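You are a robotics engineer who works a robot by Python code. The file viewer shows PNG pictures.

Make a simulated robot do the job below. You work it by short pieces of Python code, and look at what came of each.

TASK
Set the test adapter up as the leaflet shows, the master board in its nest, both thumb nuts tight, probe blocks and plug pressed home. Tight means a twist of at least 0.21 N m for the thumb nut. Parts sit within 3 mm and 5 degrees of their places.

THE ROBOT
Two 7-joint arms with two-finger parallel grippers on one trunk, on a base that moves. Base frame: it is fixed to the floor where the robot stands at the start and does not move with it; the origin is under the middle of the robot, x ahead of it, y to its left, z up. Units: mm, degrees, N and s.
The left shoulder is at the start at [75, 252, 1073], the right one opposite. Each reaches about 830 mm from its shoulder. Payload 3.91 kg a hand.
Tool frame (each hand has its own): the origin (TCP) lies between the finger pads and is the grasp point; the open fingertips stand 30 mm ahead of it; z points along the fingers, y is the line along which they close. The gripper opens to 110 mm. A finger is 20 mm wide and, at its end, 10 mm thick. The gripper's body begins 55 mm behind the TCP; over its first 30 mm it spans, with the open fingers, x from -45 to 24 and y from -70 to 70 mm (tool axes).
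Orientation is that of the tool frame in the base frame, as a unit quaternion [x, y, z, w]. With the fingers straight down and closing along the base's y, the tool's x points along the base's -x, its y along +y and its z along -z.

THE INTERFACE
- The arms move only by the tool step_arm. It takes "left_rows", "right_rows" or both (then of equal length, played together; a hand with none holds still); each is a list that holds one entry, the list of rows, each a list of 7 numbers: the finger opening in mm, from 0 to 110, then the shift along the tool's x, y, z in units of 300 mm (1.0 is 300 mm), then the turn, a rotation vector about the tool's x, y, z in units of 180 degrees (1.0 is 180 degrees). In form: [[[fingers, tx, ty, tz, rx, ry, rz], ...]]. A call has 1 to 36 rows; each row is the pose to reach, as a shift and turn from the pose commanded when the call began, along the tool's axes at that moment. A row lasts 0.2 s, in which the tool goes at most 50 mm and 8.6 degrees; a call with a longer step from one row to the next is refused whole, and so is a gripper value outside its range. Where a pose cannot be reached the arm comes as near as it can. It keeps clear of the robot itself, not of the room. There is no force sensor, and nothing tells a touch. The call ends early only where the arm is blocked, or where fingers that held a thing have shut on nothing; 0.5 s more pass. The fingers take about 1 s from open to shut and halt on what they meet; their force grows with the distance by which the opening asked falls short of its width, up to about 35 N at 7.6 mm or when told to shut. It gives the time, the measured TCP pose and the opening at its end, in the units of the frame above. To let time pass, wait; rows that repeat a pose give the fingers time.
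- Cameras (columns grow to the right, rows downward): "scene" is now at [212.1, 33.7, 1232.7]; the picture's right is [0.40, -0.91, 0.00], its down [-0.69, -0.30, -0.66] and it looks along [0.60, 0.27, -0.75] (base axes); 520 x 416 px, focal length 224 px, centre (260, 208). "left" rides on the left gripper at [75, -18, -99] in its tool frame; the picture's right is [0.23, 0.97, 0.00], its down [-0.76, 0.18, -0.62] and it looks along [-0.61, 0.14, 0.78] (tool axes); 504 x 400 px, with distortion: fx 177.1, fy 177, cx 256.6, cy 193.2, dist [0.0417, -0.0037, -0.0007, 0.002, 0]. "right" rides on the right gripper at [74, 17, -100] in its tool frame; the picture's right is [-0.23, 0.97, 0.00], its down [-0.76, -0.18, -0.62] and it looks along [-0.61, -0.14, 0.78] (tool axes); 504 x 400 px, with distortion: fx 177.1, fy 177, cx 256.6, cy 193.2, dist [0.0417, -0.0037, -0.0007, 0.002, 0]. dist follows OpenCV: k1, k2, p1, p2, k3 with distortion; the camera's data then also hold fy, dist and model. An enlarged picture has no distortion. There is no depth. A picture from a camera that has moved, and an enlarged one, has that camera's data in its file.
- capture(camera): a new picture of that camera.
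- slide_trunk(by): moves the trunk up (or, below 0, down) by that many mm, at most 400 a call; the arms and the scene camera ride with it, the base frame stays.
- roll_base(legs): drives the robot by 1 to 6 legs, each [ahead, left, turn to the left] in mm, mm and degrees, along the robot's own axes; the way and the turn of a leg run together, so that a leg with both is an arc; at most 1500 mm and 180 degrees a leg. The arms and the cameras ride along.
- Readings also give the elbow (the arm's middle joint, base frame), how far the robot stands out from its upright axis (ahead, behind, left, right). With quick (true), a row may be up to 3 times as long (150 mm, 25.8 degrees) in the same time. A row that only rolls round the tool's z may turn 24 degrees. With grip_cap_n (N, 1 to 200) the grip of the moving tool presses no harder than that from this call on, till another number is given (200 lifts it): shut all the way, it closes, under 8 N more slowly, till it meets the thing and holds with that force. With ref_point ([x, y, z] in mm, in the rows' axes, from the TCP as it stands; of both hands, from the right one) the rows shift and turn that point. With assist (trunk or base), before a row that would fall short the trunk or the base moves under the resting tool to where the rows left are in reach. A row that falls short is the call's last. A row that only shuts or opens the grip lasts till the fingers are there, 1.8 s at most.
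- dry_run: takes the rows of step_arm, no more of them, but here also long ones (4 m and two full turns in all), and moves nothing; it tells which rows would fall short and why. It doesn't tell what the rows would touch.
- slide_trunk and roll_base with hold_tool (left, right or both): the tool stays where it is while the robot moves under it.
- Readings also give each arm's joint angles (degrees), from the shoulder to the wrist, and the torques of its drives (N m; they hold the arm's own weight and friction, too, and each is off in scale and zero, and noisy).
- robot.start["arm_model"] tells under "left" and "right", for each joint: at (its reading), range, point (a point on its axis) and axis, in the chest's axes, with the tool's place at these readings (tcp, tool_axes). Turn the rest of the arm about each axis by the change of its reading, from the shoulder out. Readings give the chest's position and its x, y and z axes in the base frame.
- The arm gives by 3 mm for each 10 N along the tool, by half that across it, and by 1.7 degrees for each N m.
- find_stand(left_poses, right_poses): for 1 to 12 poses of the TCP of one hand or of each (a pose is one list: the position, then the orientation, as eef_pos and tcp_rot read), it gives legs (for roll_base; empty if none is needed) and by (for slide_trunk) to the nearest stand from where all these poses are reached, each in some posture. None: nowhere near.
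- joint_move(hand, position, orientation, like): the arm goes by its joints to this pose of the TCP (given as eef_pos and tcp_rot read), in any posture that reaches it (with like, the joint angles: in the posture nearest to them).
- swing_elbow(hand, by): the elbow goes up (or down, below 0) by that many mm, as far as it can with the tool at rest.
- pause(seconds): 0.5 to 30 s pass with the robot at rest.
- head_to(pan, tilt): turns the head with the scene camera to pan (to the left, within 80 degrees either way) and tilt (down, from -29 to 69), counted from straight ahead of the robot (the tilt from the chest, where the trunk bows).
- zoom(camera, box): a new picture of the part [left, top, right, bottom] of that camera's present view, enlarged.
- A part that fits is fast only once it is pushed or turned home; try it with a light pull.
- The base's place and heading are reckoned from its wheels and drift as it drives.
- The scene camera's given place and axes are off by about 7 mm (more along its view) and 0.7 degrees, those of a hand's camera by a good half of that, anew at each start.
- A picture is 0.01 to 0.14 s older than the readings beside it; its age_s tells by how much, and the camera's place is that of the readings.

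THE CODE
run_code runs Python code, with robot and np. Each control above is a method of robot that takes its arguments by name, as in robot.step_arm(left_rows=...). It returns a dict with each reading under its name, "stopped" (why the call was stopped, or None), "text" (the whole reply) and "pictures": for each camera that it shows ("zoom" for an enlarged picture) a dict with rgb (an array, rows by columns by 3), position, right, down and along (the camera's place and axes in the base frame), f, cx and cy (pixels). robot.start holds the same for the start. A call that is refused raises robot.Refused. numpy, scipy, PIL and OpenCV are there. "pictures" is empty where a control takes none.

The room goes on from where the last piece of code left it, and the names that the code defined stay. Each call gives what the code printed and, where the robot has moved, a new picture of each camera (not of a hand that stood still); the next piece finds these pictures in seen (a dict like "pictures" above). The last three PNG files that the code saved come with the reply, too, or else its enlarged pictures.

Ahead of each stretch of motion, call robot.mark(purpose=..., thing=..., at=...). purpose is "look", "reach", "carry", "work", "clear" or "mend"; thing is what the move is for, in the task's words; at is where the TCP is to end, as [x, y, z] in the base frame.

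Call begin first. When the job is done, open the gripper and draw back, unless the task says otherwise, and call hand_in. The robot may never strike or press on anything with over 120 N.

Request:
begin()

```text
The code runs in /workdir/runs/start0.
clock: 0.0
left_eef_pos: [375.0, 213.9, 1210.6]
left_tcp_rot: [-0.001, 1.0, -0.002, 0.0]
left_finger_gap: 110.0
left_joint angles: [164.0, 43.8, -83.3, 102.9, -48.6, 115.2, -109.2]
left_joint torques: [11.86, -2.11, 7.09, -2.28, 0.19, -0.04, -0.03]
left_elbow: [267.5, 460.7, 1252.3]
right_eef_pos: [410.8, -136.2, 1171.0]
right_tcp_rot: [0.0, 1.0, 0.001, 0.0]
right_finger_gap: 109.9
right_joint angles: [148.4, 31.0, -71.6, 100.2, -58.8, 115.2, -99.8]
right_joint torques: [11.69, -0.26, 5.54, -1.47, -0.08, -0.02, 0.16]
right_elbow: [339.8, -397.6, 1217.0]
trunk travel left (down, up): [-336.0, 178.0]
robot x, y, heading: [0.9, 0.6, -0.1]
stands out: [456.0, 309.0, 530.0, 472.0]
chest position: [58.1, 0.3, 1081.8]
chest axes: [[0.8517, 0.0, -0.524], [0.0, 1.0, 0.0], [0.524, 0.0, 0.8517]]
head pan, tilt: [23.9, 48.8]
at 0 s; pictures: scene, right, left
```

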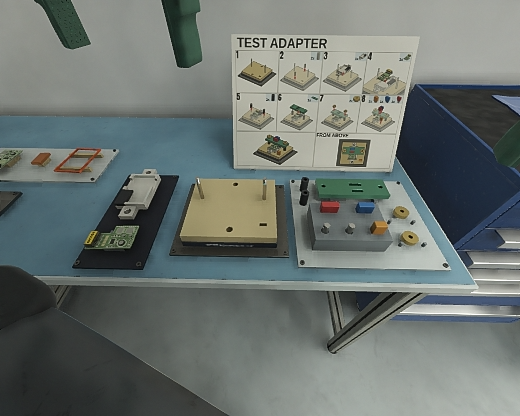

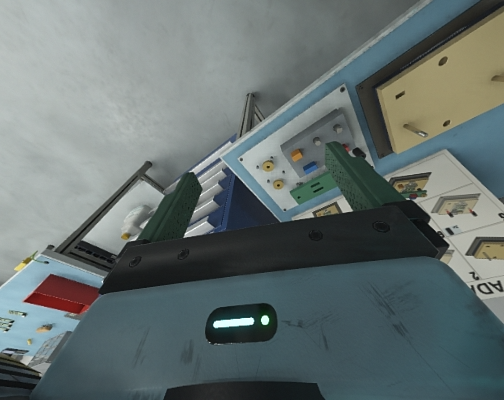

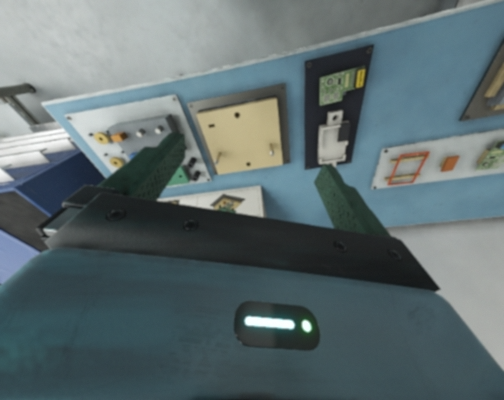

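```python
from PIL import Image
import cv2
def Z(cam,box,name):
    r=robot.zoom(camera=cam,box=box)
    p=r['pictures']['zoom']
    Image.fromarray(p['rgb']).save(name+'.png')
    return p
p=Z('scene',[225,25,425,185],'a')
print({k:v for k,v in p.items() if k!='rgb'},p['rgb'].shape)
p=Z('scene',[232,48,324,132],'b')
p=Z('scene',[322,48,414,132],'c')
print(robot.start.keys())
print(robot.start['arm_model'])
```

```text
{'position': array([ 212.1,   33.7, 1232.7]), 'right': array([ 0.4044, -0.9146,  0.    ]), 'down': array([-0.6877, -0.304 , -0.6593]), 'along': array([ 0.603 ,  0.2666, -0.7519]), 'f': 581.5, 'cx': 91.0, 'cy': 475.8, 'age_s': 0.022} (416, 520, 3)
dict_keys(['stopped', 'text', 'clock', 'left_eef_pos', 'left_tcp_rot', 'left_finger_gap', 'left_joint angles', 'left_joint torques', 'left_elbow', 'right_eef_pos', 'right_tcp_rot', 'right_finger_gap', 'right_joint angles', 'right_joint torques', 'right_elbow', 'trunk travel left (down, up)', 'robot x, y, heading', 'stands out', 'chest position', 'chest axes', 'head pan, tilt', 'pictures', 'arm_model'])
{'left': {'at': [163.97, 43.83, -83.28, 102.91, -48.6, 115.16, -109.2], 'range': [[-66.0, 170.0], [-23.0, 147.0], [-147.0, 147.0], [2.0, 144.0], [-164.0, 164.0], [-115.0, 115.0], [-172.0, 172.0]], 'point': [[20.0, 182.0, 0.0], [20.0, 252.0, 0.0], [39.9, 321.1, 69.2], [88.6, 461.0, 251.6], [98.0, 392.6, 327.7], [104.5, 214.3, 436.5], [133.3, 214.2, 389.6]], 'axis': [[0.0, -1.0, 0.0], [-0.9611, 0.0, 0.2761], [-0.1992, -0.6925, -0.6934], [0.9769, -0.0845, -0.1963], [-0.0309, 0.8531, -0.5208], [0.8046, 0.3304, 0.4934], [-0.5236, 0.0028, 0.852]], 'slides': [False, False, False, False, False, False, False], 'tcp': [203.9, 213.8, 274.6], 'tool_axes': [[-0.852, -0.0015, -0.5236], [0.0001, 1.0, -0.0032], [0.5236, -0.0028, -0.852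]]}, 'right': {'at': [148.4, 31.04, -71.64, 100.25, -58.75, 115.16, -99.8], 'range': [[-66.0, 170.0], [-23.0, 147.0], [-147.0, 147.0], [2.0, 144.0], [-164.0, 164.0], [-115.0, 115.0], [-172.0, 172.0]], 'point': [[20.0, -182.0, 0.0], [20.0, -252.0, 0.0], [64.8, -303.5, 72.9], [169.1, -399.2, 260.3], [173.3, -322.4, 328.5], [154.2, -136.1, 421.0], [183.0, -136.1, 374.1]], 'axis': [[0.0, -1.0, 0.0], [0.8517, 0.0, -0.524], [0.449, -0.5156, 0.7298], [-0.8935, -0.2698, 0.359], [-0.0915, 0.892, 0.4427], [-0.8394, 0.1701, -0.5162], [0.5238, -0.0001, -0.8518]], 'slides': [False, False, False, False, False, False, False], 'tcp': [253.7, -136.1, 259.1], 'tool_axes': [[-0.8518, 0.0, -0.5238], [0.0001, 1.0, -0.0001], [0.5238, -0.0001, -0.8518]]}}
at 0 s; pictures: a.png, b.png, c.png
```

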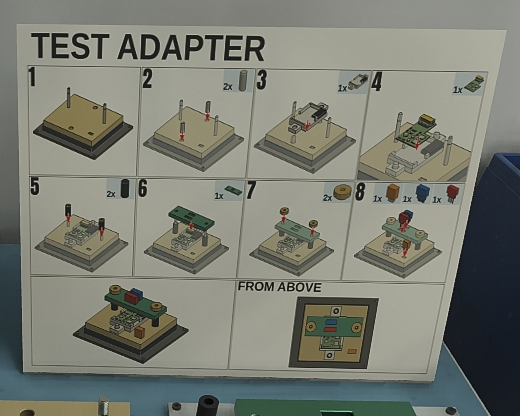

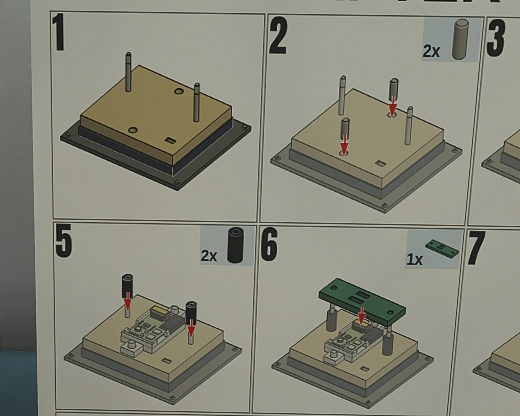

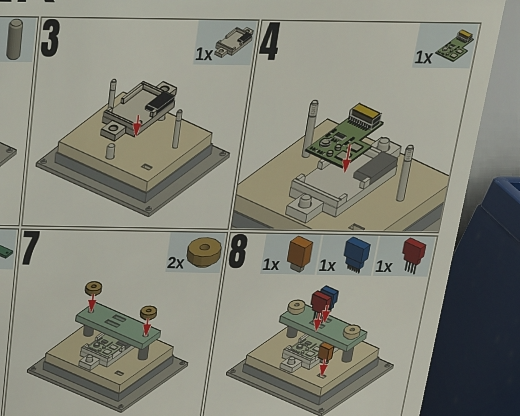

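```python
def Z(cam,box,name,up=2):
    r=robot.zoom(camera=cam,box=box)
    p=r['pictures']['zoom']
    im=Image.fromarray(p['rgb'])
    if up!=1: im=im.resize((im.width*up,im.height*up),Image.BICUBIC)
    im.save(name+'.png')
    return p
p=Z('scene',[322,52,372,96],'a')
p=Z('scene',[362,52,412,96],'b')
p=Z('scene',[326,132,382,172],'c')
```

```text
at 0 s; pictures: a.png, b.png, c.png
```

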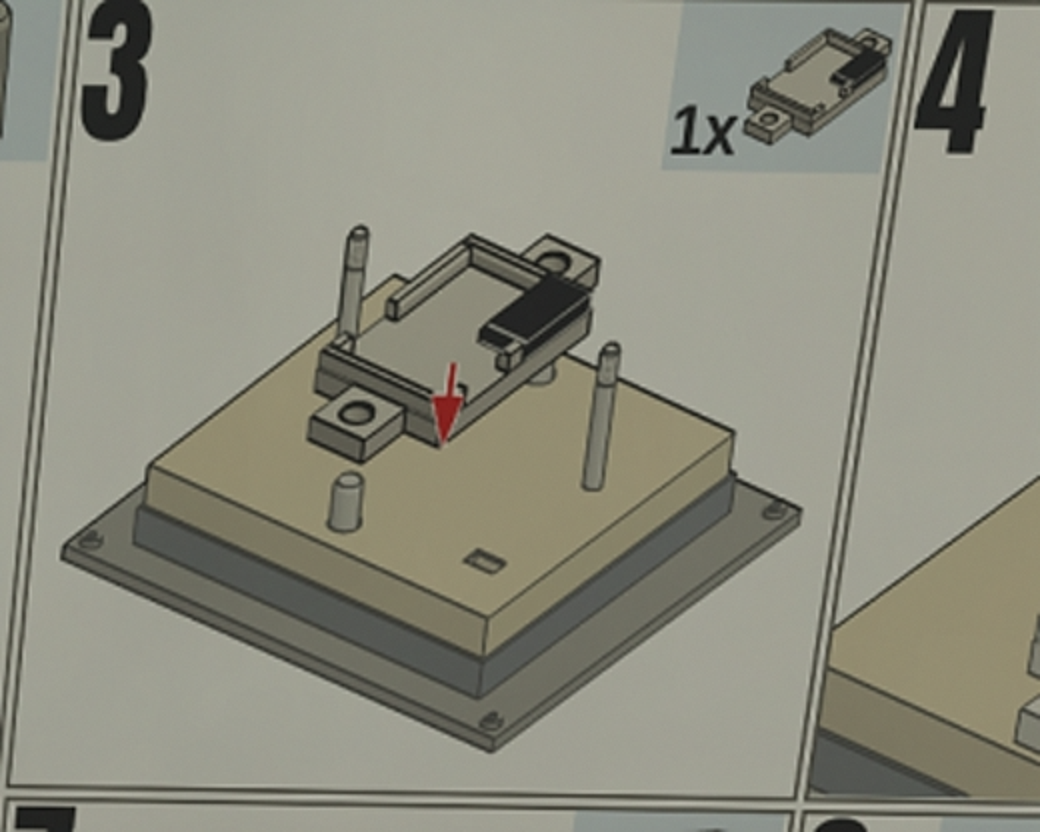

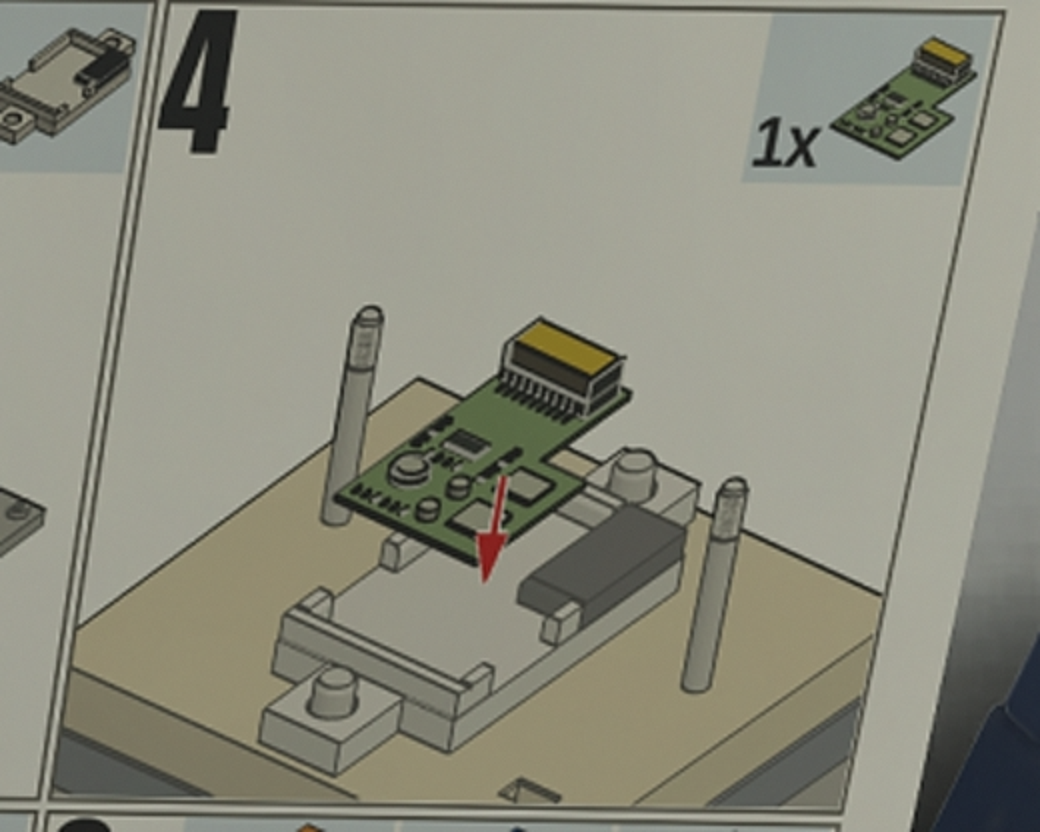

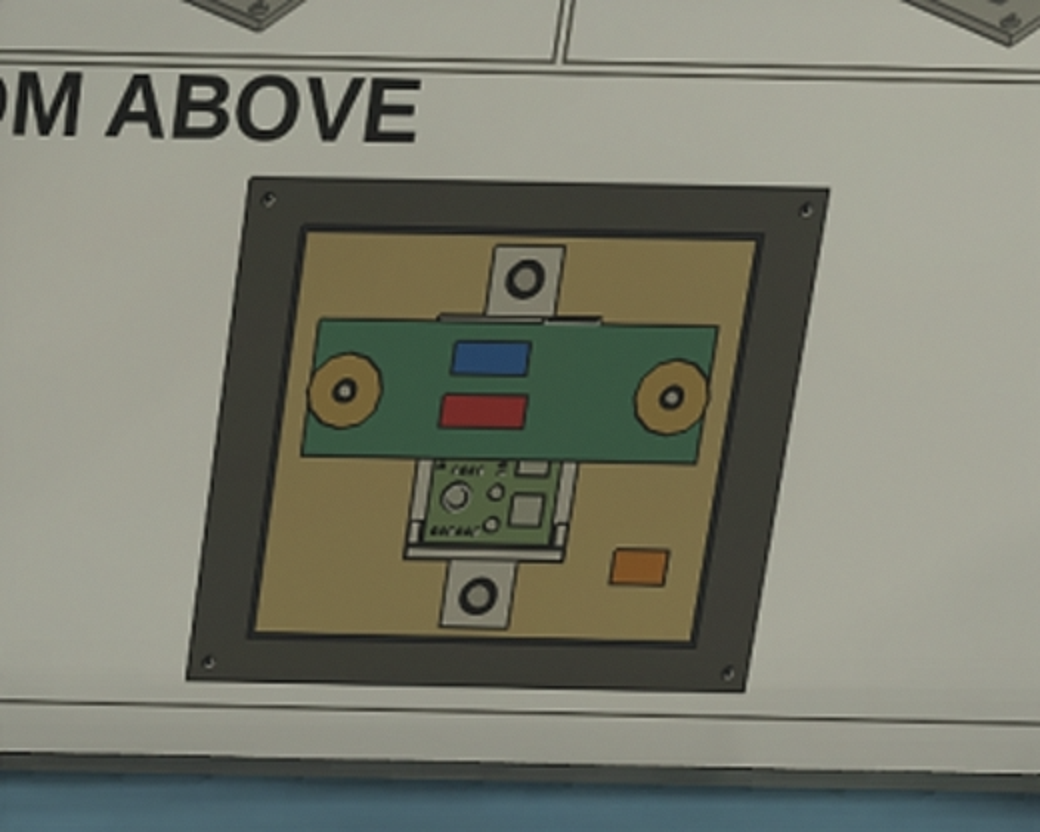

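```python
p=Z('scene',[248,130,304,170],'a')
p=Z('scene',[356,92,406,132],'b')
p=Z('scene',[272,92,322,132],'c')
```

```text
at 0 s; pictures: a.png, b.png, c.png
```

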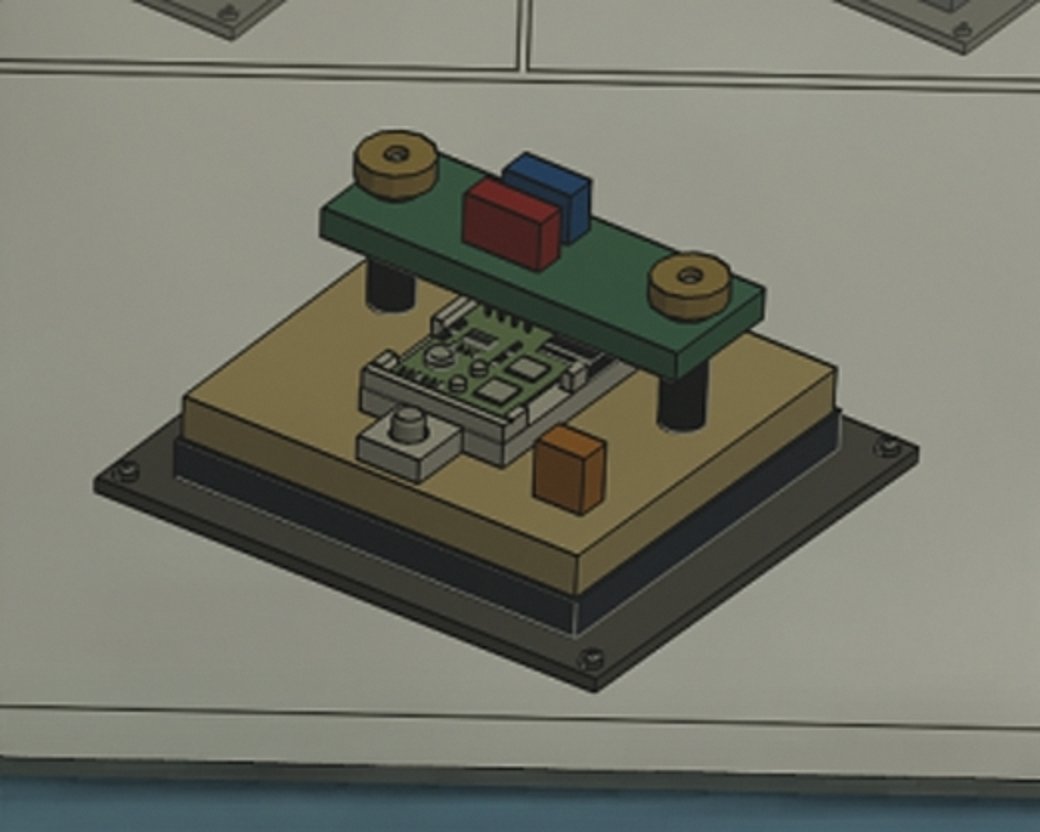

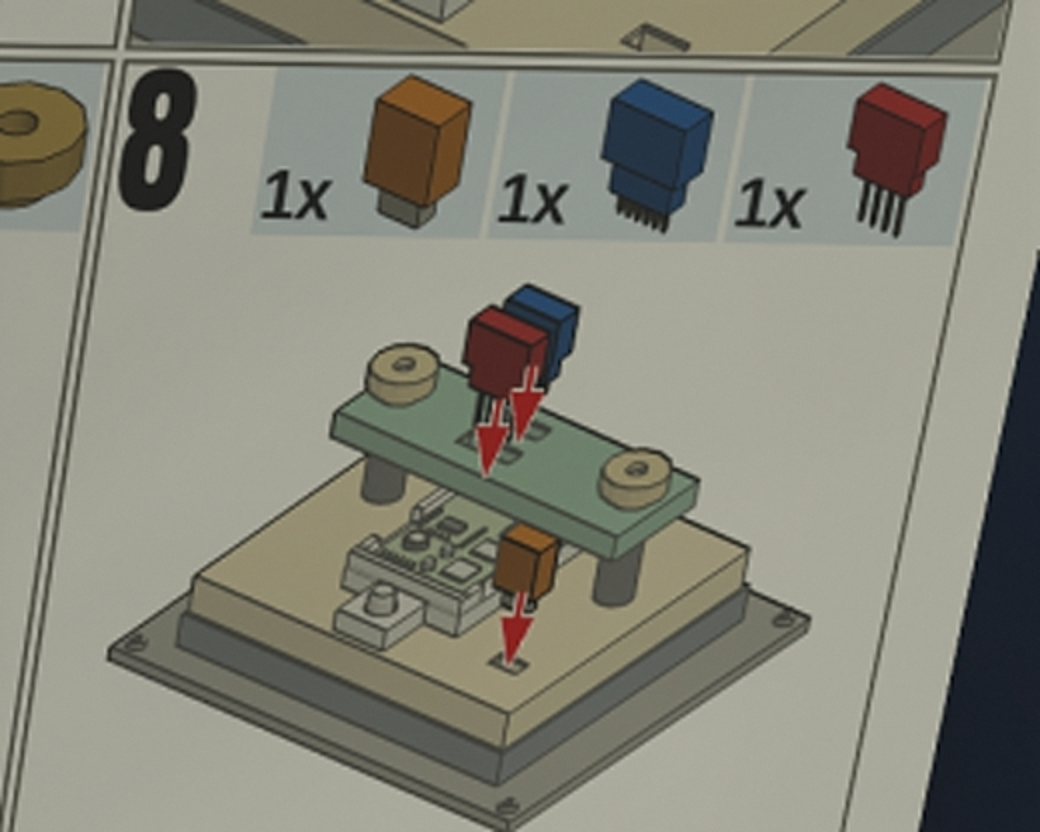

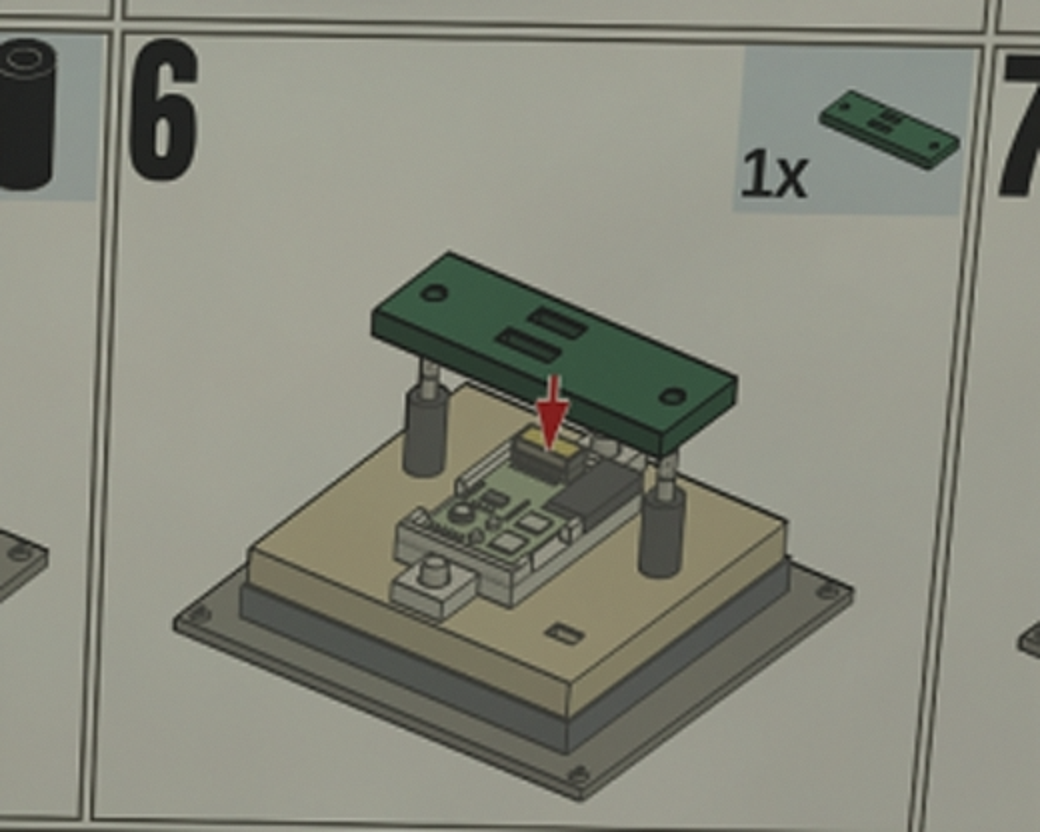

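```python
pa=Z('scene',[65,160,195,275],'a')
pb=Z('scene',[165,165,295,265],'b')
pc=Z('scene',[290,165,435,275],'c')
```

```text
at 0 s; pictures: a.png, b.png, c.png
```

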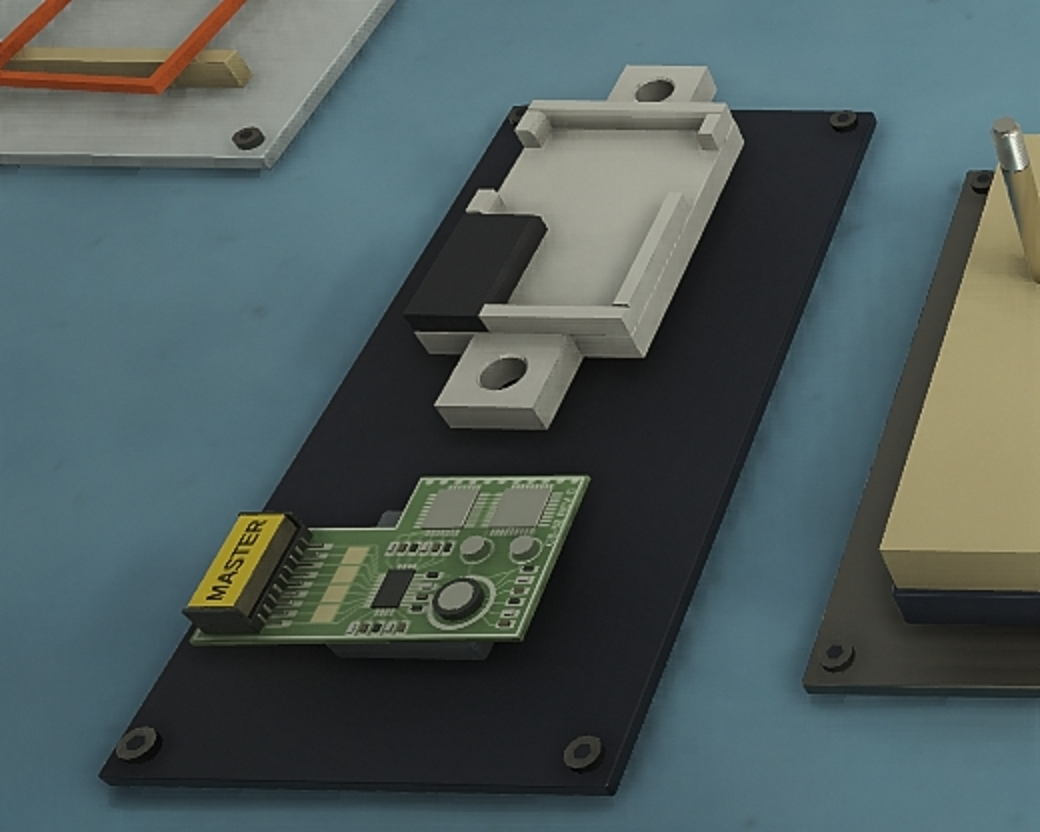

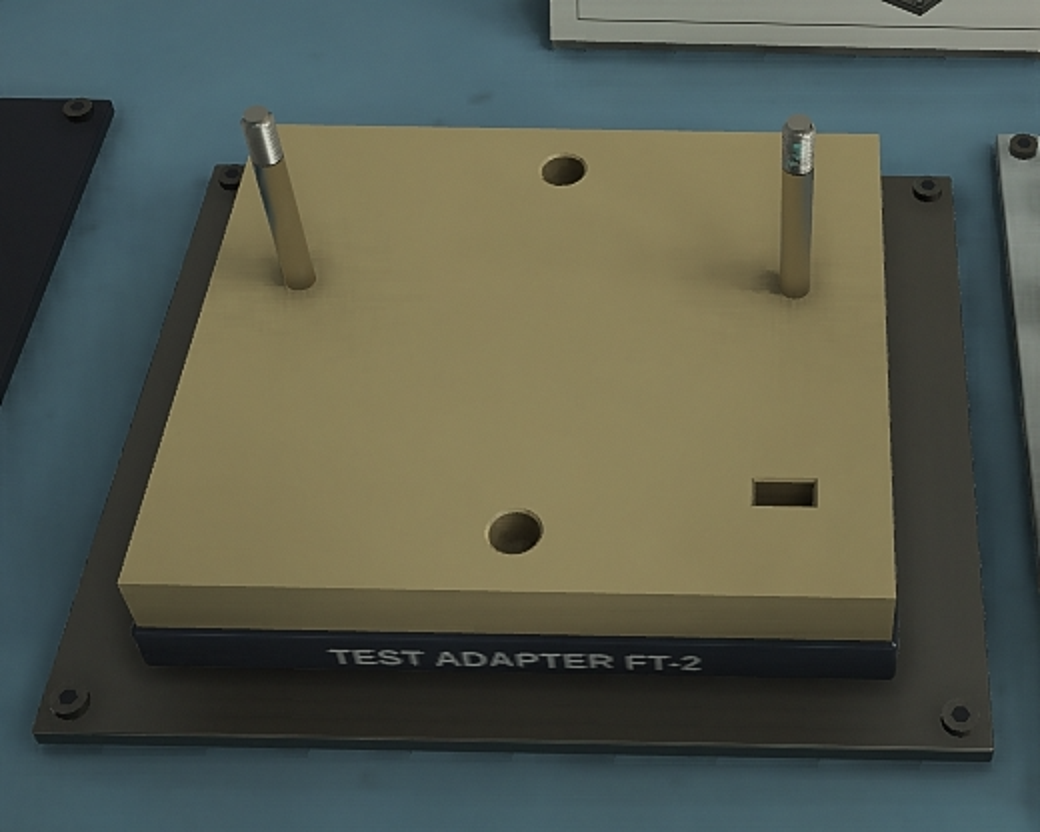

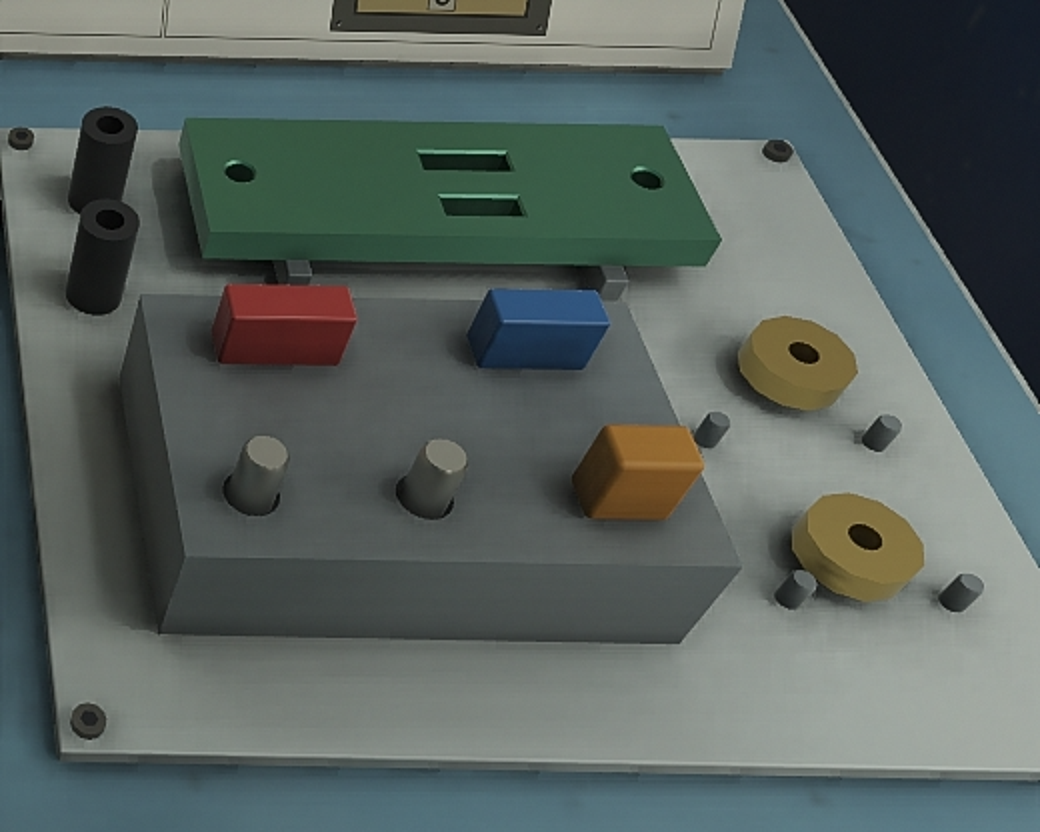

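```python
la=Z('left',[180,75,300,185],'a')
lb=Z('left',[285,40,395,175],'b')
ra=Z('right',[235,85,375,215],'c')
for p in (pa,pb,pc,la,lb,ra): print({k:v for k,v in p.items() if k!='rgb'},p['rgb'].shape)
print({k:v for k,v in robot.start['pictures']['left'].items() if k!='rgb'})
print({k:v for k,v in robot.start['pictures']['right'].items() if k!='rgb'})
```

```text
{'position': array([ 212.1,   33.7, 1232.7]), 'right': array([ 0.4044, -0.9146,  0.    ]), 'down': array([-0.6877, -0.304 , -0.6593]), 'along': array([ 0.603 ,  0.2666, -0.7519]), 'f': 809.1, 'cx': 730.3, 'cy': 173.6, 'age_s': 0.022} (416, 520, 3)
{'position': array([ 212.1,   33.7, 1232.7]), 'right': array([ 0.4044, -0.9146,  0.    ]), 'down': array([-0.6877, -0.304 , -0.6593]), 'along': array([ 0.603 ,  0.2666, -0.7519]), 'f': 894.6, 'cx': 380.0, 'cy': 180.0, 'age_s': 0.022} (416, 520, 3)
{'position': array([ 212.1,   33.7, 1232.7]), 'right': array([ 0.4044, -0.9146,  0.    ]), 'down': array([-0.6877, -0.304 , -0.6593]), 'along': array([ 0.603 ,  0.2666, -0.7519]), 'f': 802.1, 'cx': -107.6, 'cy': 165.0, 'age_s': 0.022} (416, 520, 3)
{'position': array([ 299.5,  197.5, 1309.9]), 'right': array([-0.2286,  0.9735, -0.003 ]), 'down': array([0.7615, 0.1807, 0.6224]), 'along': array([ 0.6065,  0.1401, -0.7826]), 'f': 648.7, 'cx': 312.3, 'cy': 425.3, 'age_s': 0.033} (396, 504, 3)
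{'position': array([ 299.5,  197.5, 1309.9]), 'right': array([-0.2286,  0.9735, -0.003 ]), 'down': array([0.7615, 0.1807, 0.6224]), 'along': array([ 0.6065,  0.1401, -0.7826]), 'f': 534.6, 'cx': 7.5, 'cy': 448.7, 'age_s': 0.033} (396, 504, 3)
{'position': array([ 337.9, -119.1, 1271.3]), 'right': array([ 2.275e-01,  9.737e-01, -6.000e-04]), 'down': array([ 0.7617, -0.1776,  0.6232]), 'along': array([ 0.6067, -0.1423, -0.7822]), 'f': 546.0, 'cx': 106.6, 'cy': 328.3, 'age_s': 0.04} (396, 504, 3)
{'position': array([ 299.5,  197.5, 1309.9]), 'right': array([-0.2286,  0.9735, -0.003 ]), 'down': array([0.7615, 0.1807, 0.6224]), 'along': array([ 0.6065,  0.1401, -0.7826]), 'f': 177.1, 'cx': 256.6, 'cy': 193.2, 'fy': 177.0, 'dist': array([ 0.0417, -0.0037, -0.0007,  0.002 ,  0.    ]), 'model': 'radial', 'age_s': 0.033}
{'position': array([ 337.9, -119.1, 1271.3]), 'right': array([ 2.275e-01,  9.737e-01, -6.000e-04]), 'down': array([ 0.7617, -0.1776,  0.6232]), 'along': array([ 0.6067, -0.1423, -0.7822]), 'f': 177.1, 'cx': 256.6, 'cy': 193.2, 'fy': 177.0, 'dist': array([ 0.0417, -0.0037, -0.0007,  0.002 ,  0.    ]), 'model': 'radial', 'age_s': 0.04}
at 0 s; pictures: a.png, b.png, c.png
```

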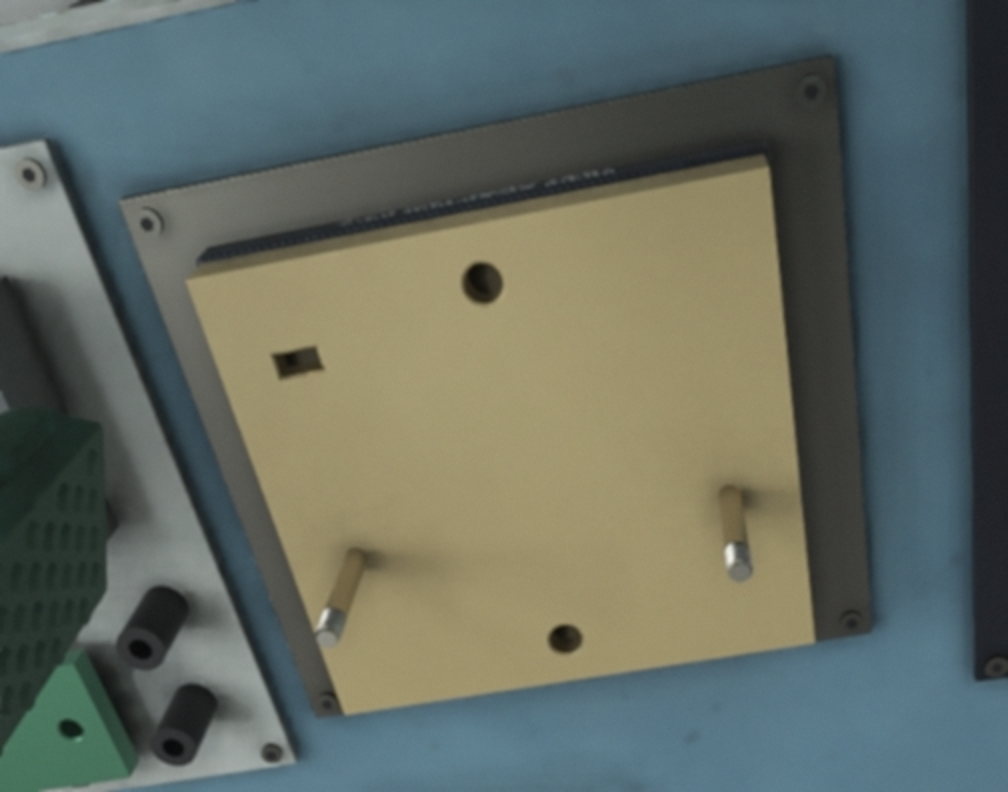

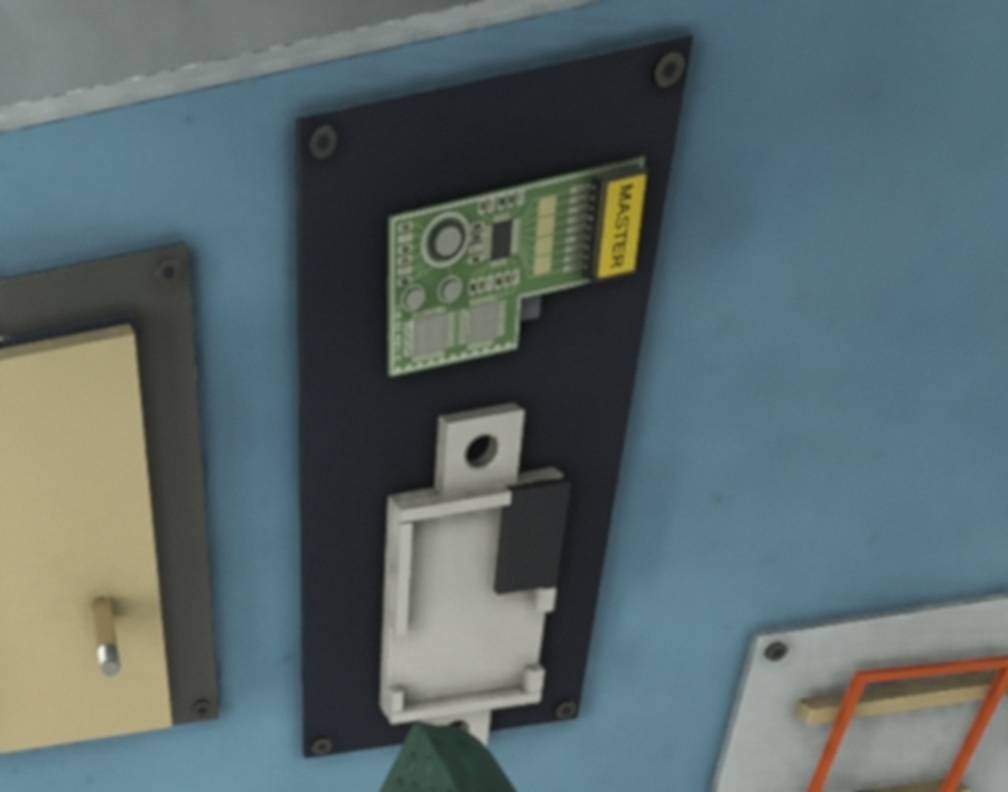

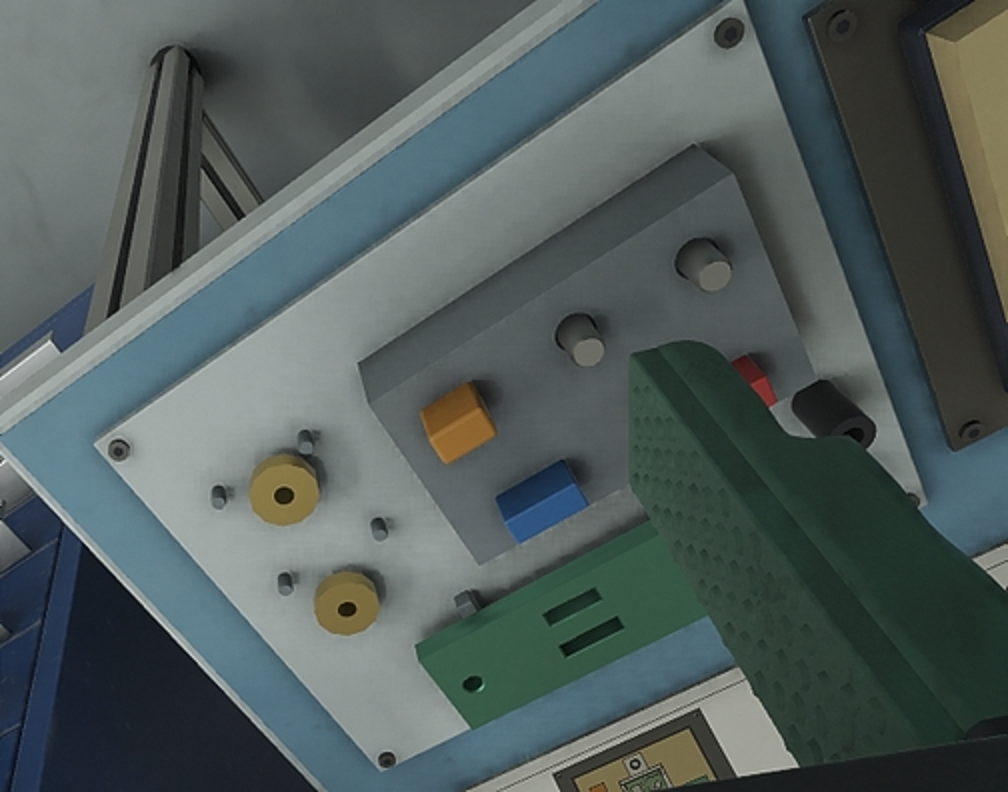

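```python
from scipy.spatial.transform import Rotation as Rot
from scipy.optimize import least_squares
np.set_printoptions(precision=2,suppress=True,linewidth=150)
def ray(p,u,v,up=2):
    d=p['along']+p['right']*(u/up-p['cx'])/p['f']+p['down']*(v/up-p['cy'])/p['f']
    return np.array(p['position'],float),d/np.linalg.norm(d)
def tri(*obs):
    A=np.zeros((3,3));b=np.zeros(3);rs=[ray(*o) for o in obs]
    for o,d in rs:
        M=np.eye(3)-np.outer(d,d);A+=M;b+=M@o
    X=np.linalg.solve(A,b)
    return X,[round(float(np.linalg.norm(np.cross(X-o,d))),1) for o,d in rs]
def onz(p,u,v,z,up=2):
    o,d=ray(p,u,v,up);return o+d*(z-o[2])/d[2]
def proj(p,X,up=2):
    d=np.array(X)-p['position'];w=d@p['along']
    return np.stack([(d@p['right']/w*p['f']+p['cx'])*up,(d@p['down']/w*p['f']+p['cy'])*up],-1)
O={'holeN':[(pb,514,531),(la,482,283)],'holeF':[(pb,564,169),(la,565,638)],
'cNL':[(pb,118,583),(la,770,166)],'cNR':[(pb,896,597),(la,187,280)],'cFR':[(pb,879,135),(la,344,714)],
'postL':[(pb,257,114),(la,740,571)],'postR':[(pb,799,124),(la,326,637)],
'sock':[(pb,785,492),(la,298,362)],
'sNL':[(pb,68,697),(la,812,91)],'sNR':[(pb,960,714),(la,147,223),(ra,841,23)],'sFR':[(pb,927,186),(la,326,704),(ra,972,431)],
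'tNL':[(pc,89,718),(la,30,174),(ra,730,33)],'tFL':[(pc,21,136),(la,271,753)],'tFR':[(pc,779,148),(ra,387,761)],
'sp1':[(pc,110,218),(la,141,650)],'sp2':[(pc,110,124),(la,173,746)],
'pin1':[(pc,266,452),(ra,714,275)],'pin2':[(pc,446,456),(ra,588,351)],
'nut1':[(pc,865,536),(ra,284,495)],'nut2':[(pc,804,352),(ra,346,609)],
'brR':[(pc,647,178),(ra,473,684)],'brL':[(pc,240,171),(la,71,728)],
'nestH':[(pa,503,372),(lb,481,450)],
'bA':[(pa,523,640),(lb,389,217)],'bB':[(pa,590,476),(lb,390,376)],'bC':[(pa,420,477),(lb,517,347)],
'kNL':[(pa,137,742),(lb,670,69)],'kNR':[(pa,582,751),(lb,323,141)],'kFR':[(pa,843,119),(lb,321,747)]}
for k,o in O.items(): print(k,*tri(*o))
```

```text
holeN [412.94 181.35 898.45] [3.4, 3.4]
holeF [526.81 229.66 896.67] [2.8, 2.8]
cNL [363.47 255.61 898.72] [2.6, 2.6]
cNR [433.    94.87 896.52] [3.5, 3.5]
cFR [578.14 155.73 894.71] [3.4, 3.4]
postL [461.15 271.63 953.61] [2.5, 2.5]
postR [512.17 153.51 952.33] [3.2, 3.2]
sock [449.71 129.28 896.85] [3.5, 3.5]
sNL [346.01 265.87 869.59] [2.8, 2.8]
sNR [438.94  72.87 850.97] [7.7, 5.7, 7.4]
sFR [611.72 145.42 849.47] [7.4, 4.9, 6.4]
tNL [433.02  36.34 850.7 ] [7.5, 5.9, 7.9]
tFL [625.26 124.9  863.93] [3.3, 3.3]
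tFR [ 772.33 -123.64  828.82] [3.3, 3.3]
sp1 [568.02  81.2  894.  ] [3.5, 3.5]
sp2 [608.2   93.21 894.46] [3.2, 3.2]
pin1 [509.16  21.68 881.35] [2.6, 2.6]
pin2 [526.78 -23.17 882.85] [3.0, 3.0]
nut1 [ 586.06 -147.37  839.14] [3.6, 3.6]
nut2 [ 655.43 -129.65  839.43] [3.2, 3.2]
brR [709.33 -74.28 848.71] [3.1, 3.1]
brL [618.33  51.   881.55] [3.4, 3.4]
nestH [373.63 395.84 888.17] [2.1, 2.1]
bA [312.58 331.24 881.76] [2.4, 2.4]
bB [358.62 353.66 881.14] [2.2, 2.2]
bC [338.99 393.31 883.1 ] [2.1, 2.1]
kNL [255.04 404.78 871.51] [1.8, 1.8]
kNR [297.88 303.49 871.36] [2.5, 2.5]
kFR [517.92 398.79 866.56] [2.6, 2.6]
at 0 s; pictures: none, as the robot has not moved
```

```python
import time
t=time.time()
f1=Z('right',[130,160,230,250],'a')
f2=Z('right',[310,130,420,220],'b')
f3=Z('scene',[20,0,220,100],'c')
print(time.time()-t)
r=robot.capture(camera='right')
print({k:v for k,v in r.items() if k!='pictures'})
print({k:v for k,v in robot.start.items() if k not in('pictures','arm_model','text')})
def Rdown(yaw): return Rot.from_euler('z',yaw,degrees=True)*Rot.from_quat([0,1,0,0])
def pose(x,y,z,yaw): return [x,y,z]+list(Rdown(yaw).as_quat())
print(robot.find_stand(left_poses=[pose(430,420,900,203),pose(330,360,900,113),pose(470,205,930,23)],right_poses=[pose(461,272,1000,23),pose(461,272,1000,-100),pose(655,-130,880,23),pose(527,230,940,23),pose(660,-10,890,113),pose(487,212,1000,-67)]))
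```

```text
3.1832637786865234
{'stopped': None, 'text': 'taken', 'taken': ''}
{'stopped': None, 'clock': 0.0, 'left_eef_pos': [375.0, 213.9, 1210.6], 'left_tcp_rot': [-0.001, 1.0, -0.002, 0.0], 'left_finger_gap': 110.0, 'left_joint angles': [164.0, 43.8, -83.3, 102.9, -48.6, 115.2, -109.2], 'left_joint torques': [11.86, -2.11, 7.09, -2.28, 0.19, -0.04, -0.03], 'left_elbow': [267.5, 460.7, 1252.3], 'right_eef_pos': [410.8, -136.2, 1171.0], 'right_tcp_rot': [0.0, 1.0, 0.001, 0.0], 'right_finger_gap': 109.9, 'right_joint angles': [148.4, 31.0, -71.6, 100.2, -58.8, 115.2, -99.8], 'right_joint torques': [11.69, -0.26, 5.54, -1.47, -0.08, -0.02, 0.16], 'right_elbow': [339.8, -397.6, 1217.0], 'trunk travel left (down, up)': [-336.0, 178.0], 'robot x, y, heading': [0.9, 0.6, -0.1], 'stands out': [456.0, 309.0, 530.0, 472.0], 'chest position': [58.1, 0.3, 1081.8], 'chest axes': [[0.8517, 0.0, -0.524], [0.0, 1.0, 0.0], [0.524, 0.0, 0.8517]], 'head pan, tilt': [23.9, 48.8]}
{'stopped': None, 'text': 'legs: [[75.0, 75.0, 0.0], [0.0, 0.0, 15.0]]\nby: 100.0', 'legs': [[75.0, 75.0, 0.0], [0.0, 0.0, 15.0]], 'by': 100.0, 'pictures': {}}
at 0 s; pictures: scene, a.png, b.png, c.png
```

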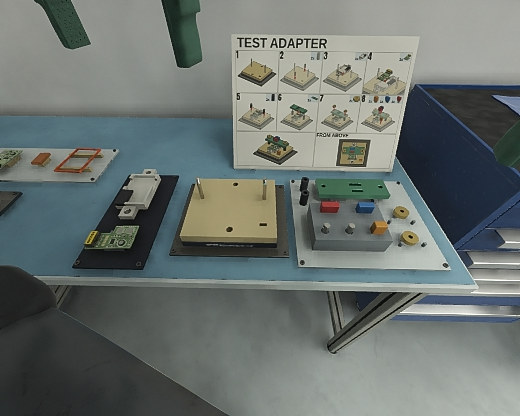

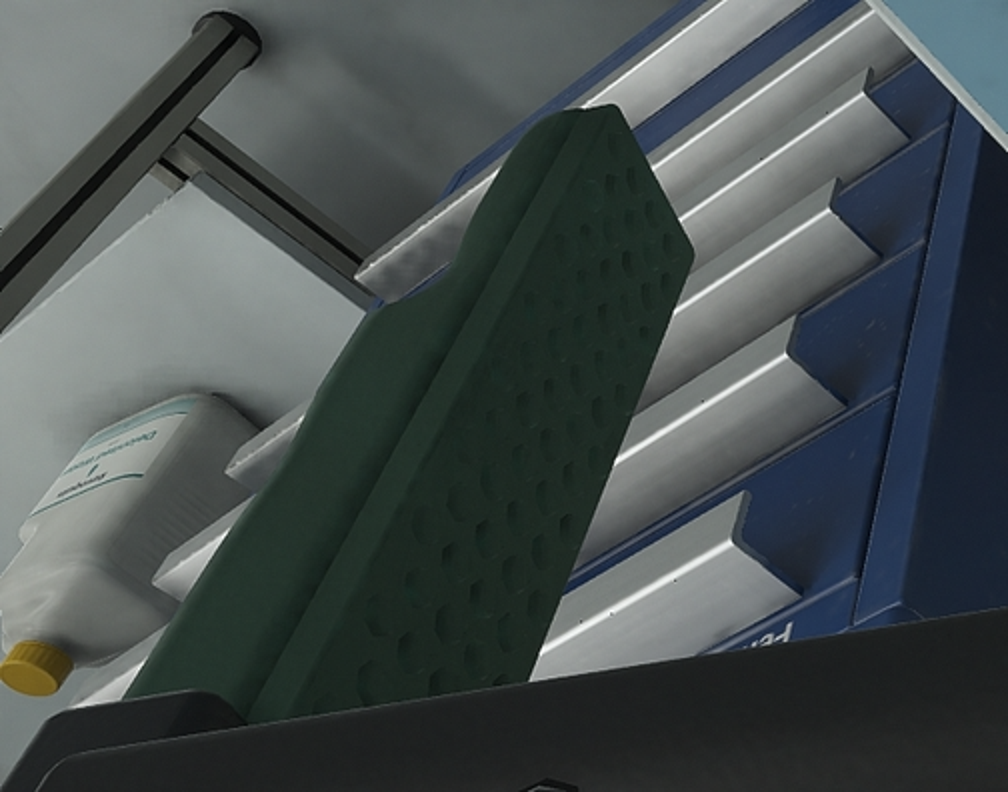

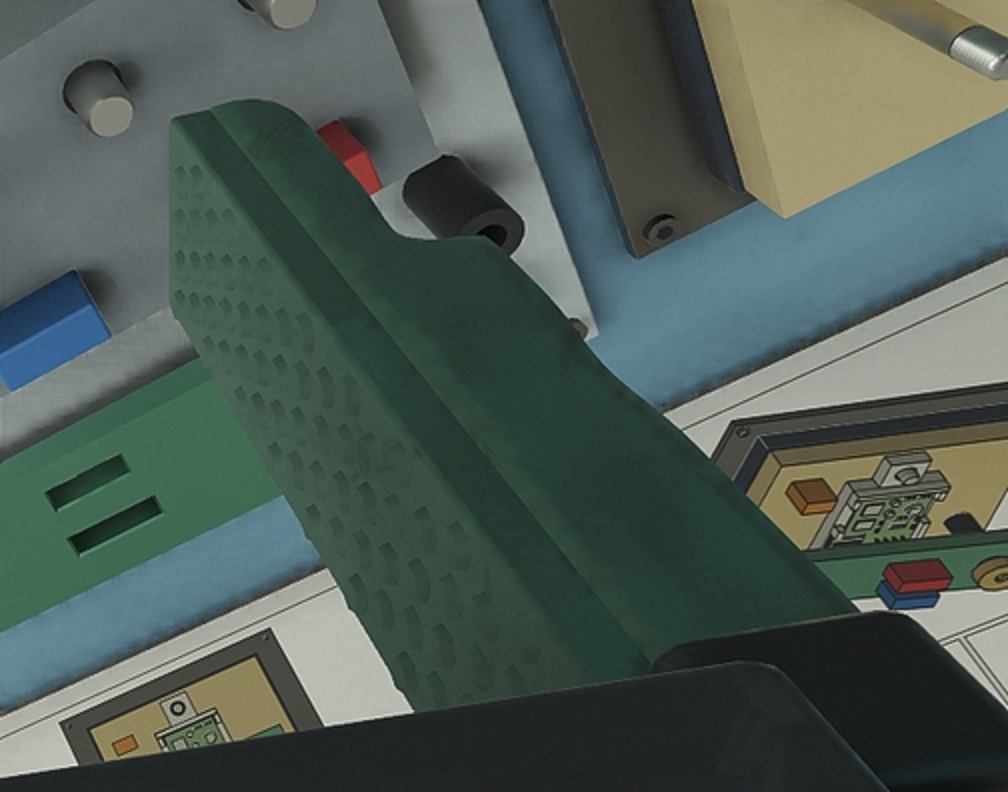

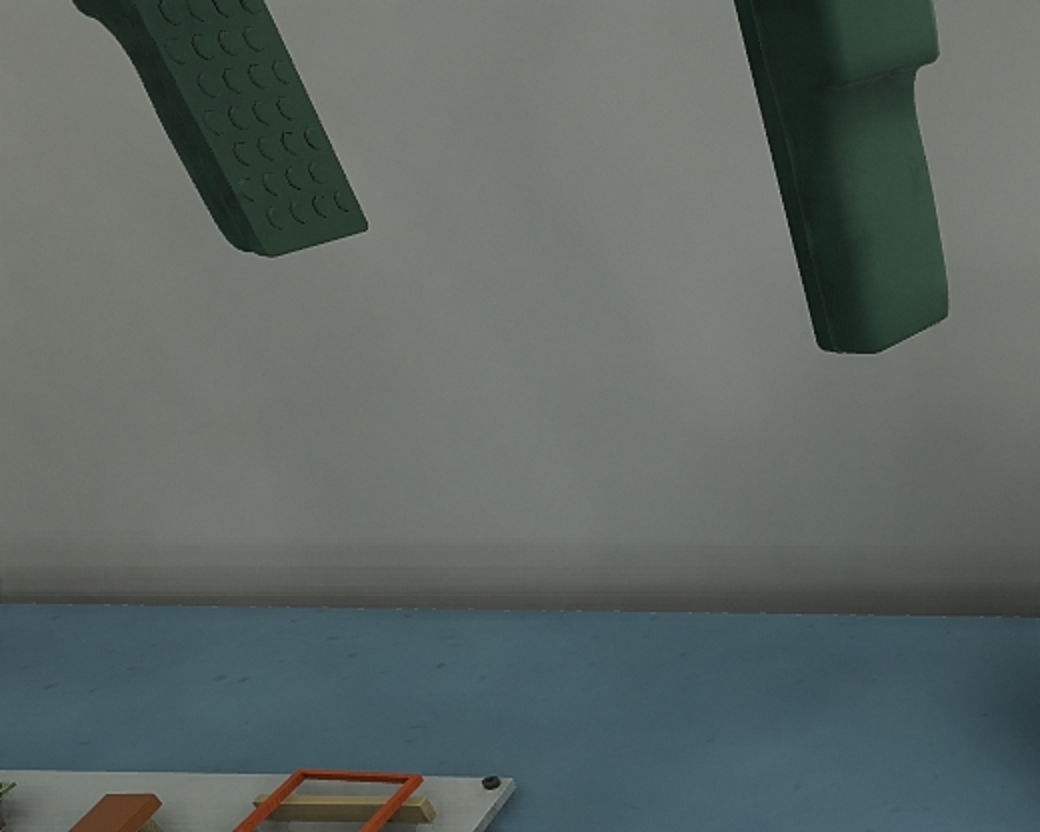

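```python
AM=robot.start['arm_model']
def fk(h,q):
    m=AM[h];Rm=np.eye(3);t=np.zeros(3);pts=[]
    for i in range(7):
        a=np.array(m['axis'][i]);p=np.array(m['point'][i])
        pts.append(Rm@p+t)
        Ri=Rot.from_rotvec(a/np.linalg.norm(a)*np.radians(q[i]-m['at'][i])).as_matrix()
        t=Rm@(p-Ri@p)+t;Rm=Rm@Ri
    return Rm@np.array(m['tcp'])+t,Rm@np.array(m['tool_axes']).T,pts
CP=np.array(robot.start['chest position']);CA=np.array(robot.start['chest axes']).T
def ik(h,P,R,q0,cp=CP,ca=CA):
    rg=np.array(AM[h]['range']);mid=rg.mean(1);half=(rg[:,1]-rg[:,0])/2
    def f(q):
        p,r,_=fk(h,q)
        return np.r_[ca@p+cp-P,200*Rot.from_matrix(ca@r@R.T).as_rotvec(),0.3*((q-mid)/half)**3]
    s=least_squares(f,np.clip(q0,rg[:,0]+.1,rg[:,1]-.1),bounds=(rg[:,0],rg[:,1]))
    return s.x,np.linalg.norm(s.fun[:6]),ca@fk(h,s.x)[2][3]+cp
Rz=Rot.from_euler('z',-23.1,degrees=True)
def chk(h,name,P,yaws,sh=(0,0)):
    P=Rz.apply(P)-np.r_[sh,0]
    for y in yaws:
        q0=np.array(AM[h]['at']);q0[6]+=(-y if h=='right' else y)
        q,e,el=ik(h,P,Rdown(y).as_matrix(),q0)
        print(h,name,P.round(0),y,q.round(0),round(e,1),el.round(0))
chk('right','pin1',[500,20,920],[0])
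chk('right','holeN',[413,181,940],[0]);chk('right','holeF',[527,230,940],[0])
chk('right','postL',[461,272,1030],[0]);chk('right','postL',[461,272,975],[80,0,-90,-180])
chk('right','postR',[512,153,975],[80,0,-90,-180])
chk('right','nut',[635,-130,895],[0]);chk('right','bridge',[650,-10,900],[90,-90,-270]);chk('right','bridgeP',[487,212,1000],[90,-90])
chk('left','nest',[430,420,905],[0,180]);chk('left','nestP',[470,205,960],[0,180]);chk('left','board',[330,360,910],[90,0]);chk('left','postL',[461,272,975],[-60,0,180,240])
```

```text
right pin1 [ 468. -178.  920.] 0 [ 130.   43.  -94.  114.  -83.   89. -110.] 0.0 [ 336. -457. 1109.]
right holeN [451.   4. 940.] 0 [134.  13. -94. 100. -78.  87. -94.] 0.0 [ 398. -300. 1141.]
right holeF [575.   5. 940.] 0 [ 132.    5.  -96.   68.  -79.   89. -118.] 0.0 [ 405. -253. 1127.]
right postL [ 531.   69. 1030.] 0 [ 141.   -4.  -93.   63.  -71.   95. -113.] 0.0 [ 387. -201. 1181.]
right postL [531.  69. 975.] 80 [ 128.    1.  -82.   80.  -90.   97. -172.] 43.6 [ 406. -228. 1112.]
right postL [531.  69. 975.] 0 [ 136.   -2.  -94.   68.  -75.   91. -110.] 0.0 [ 397. -208. 1151.]
right postL [531.  69. 975.] -90 [136.  -2. -95.  68. -75.  91. -20.] 0.0 [ 396. -208. 1153.]
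right postL [531.  69. 975.] -180 [136.  -2. -95.  68. -74.  91.  70.] 0.0 [ 396. -208. 1153.]
right postR [531. -60. 975.] 80 [ 125.   20.  -79.   97.  -90.  102. -172.] 50.2 [ 397. -338. 1097.]
right postR [531. -60. 975.] 0 [ 136.   19.  -94.   88.  -76.   91. -112.] 0.0 [ 389. -334. 1152.]
right postR [531. -60. 975.] -90 [137.  19. -95.  88. -76.  91. -22.] 0.0 [ 388. -334. 1154.]
right postR [531. -60. 975.] -180 [137.  19. -95.  88. -76.  91.  68.] 0.0 [ 388. -334. 1154.]
right nut [ 533. -369.  895.] 0 [ 124.   60.  -91.   96.  -89.   91. -144.] 0.0 [ 267. -525. 1079.]
right bridge [ 594. -264.  900.] 90 [ 160.   30. -147.  113. -104.   45. -172.] 119.3 [ 322. -405. 1236.]
right bridge [ 594. -264.  900.] -90 [127.  41. -96.  83. -86.  89. -48.] 0.0 [ 345. -447. 1095.]
right bridge [ 594. -264.  900.] -270 [128.  41. -96.  83. -85.  88. 132.] 0.0 [ 345. -447. 1097.]
right bridgeP [ 531.    4. 1000.] 90 [ 128.   11.  -79.   93.  -90.  101. -172.] 72.9 [ 405. -287. 1115.]
right bridgeP [ 531.    4. 1000.] -90 [139.   9. -94.  78. -73.  92. -21.] 0.0 [ 394. -272. 1170.]
left nest [560. 218. 905.] 0 [ 128.   40.  -95.   92.  -85.   89. -128.] 0.0 [ 349.  442. 1099.]
left nest [560. 218. 905.] 180 [128.  40. -96.  92. -85.  88.  52.] 0.0 [ 349.  442. 1101.]
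left nestP [513.   4. 960.] 0 [ 135.   12.  -95.   86.  -77.   89. -106.] 0.0 [ 398.  291. 1147.]
left nestP [513.   4. 960.] 180 [136.  12. -95.  86. -76.  89.  74.] 0.0 [ 398.  291. 1149.]
left board [445. 202. 910.] 90 [129.  49. -93. 120. -85.  89. -19.] 0.0 [ 316.  482. 1100.]
left board [445. 202. 910.] 0 [ 129.   49.  -93.  120.  -85.   90. -109.] 0.0 [ 316.  482. 1100.]
left postL [531.  69. 975.] -60 [ 134.   21.  -90.   89.  -79.   94. -172.] 0.0 [ 390.  343. 1138.]
left postL [531.  69. 975.] 0 [ 136.   21.  -94.   89.  -76.   91. -112.] 0.0 [ 387.  342. 1151.]
left postL [531.  69. 975.] 180 [137.  21. -95.  89. -76.  91.  68.] 0.0 [ 386.  342. 1154.]
left postL [531.  69. 975.] 240 [138.  21. -97.  89. -75.  90. 127.] 0.0 [ 385.  341. 1159.]
at 0 s; pictures: none, as the robot has not moved
```

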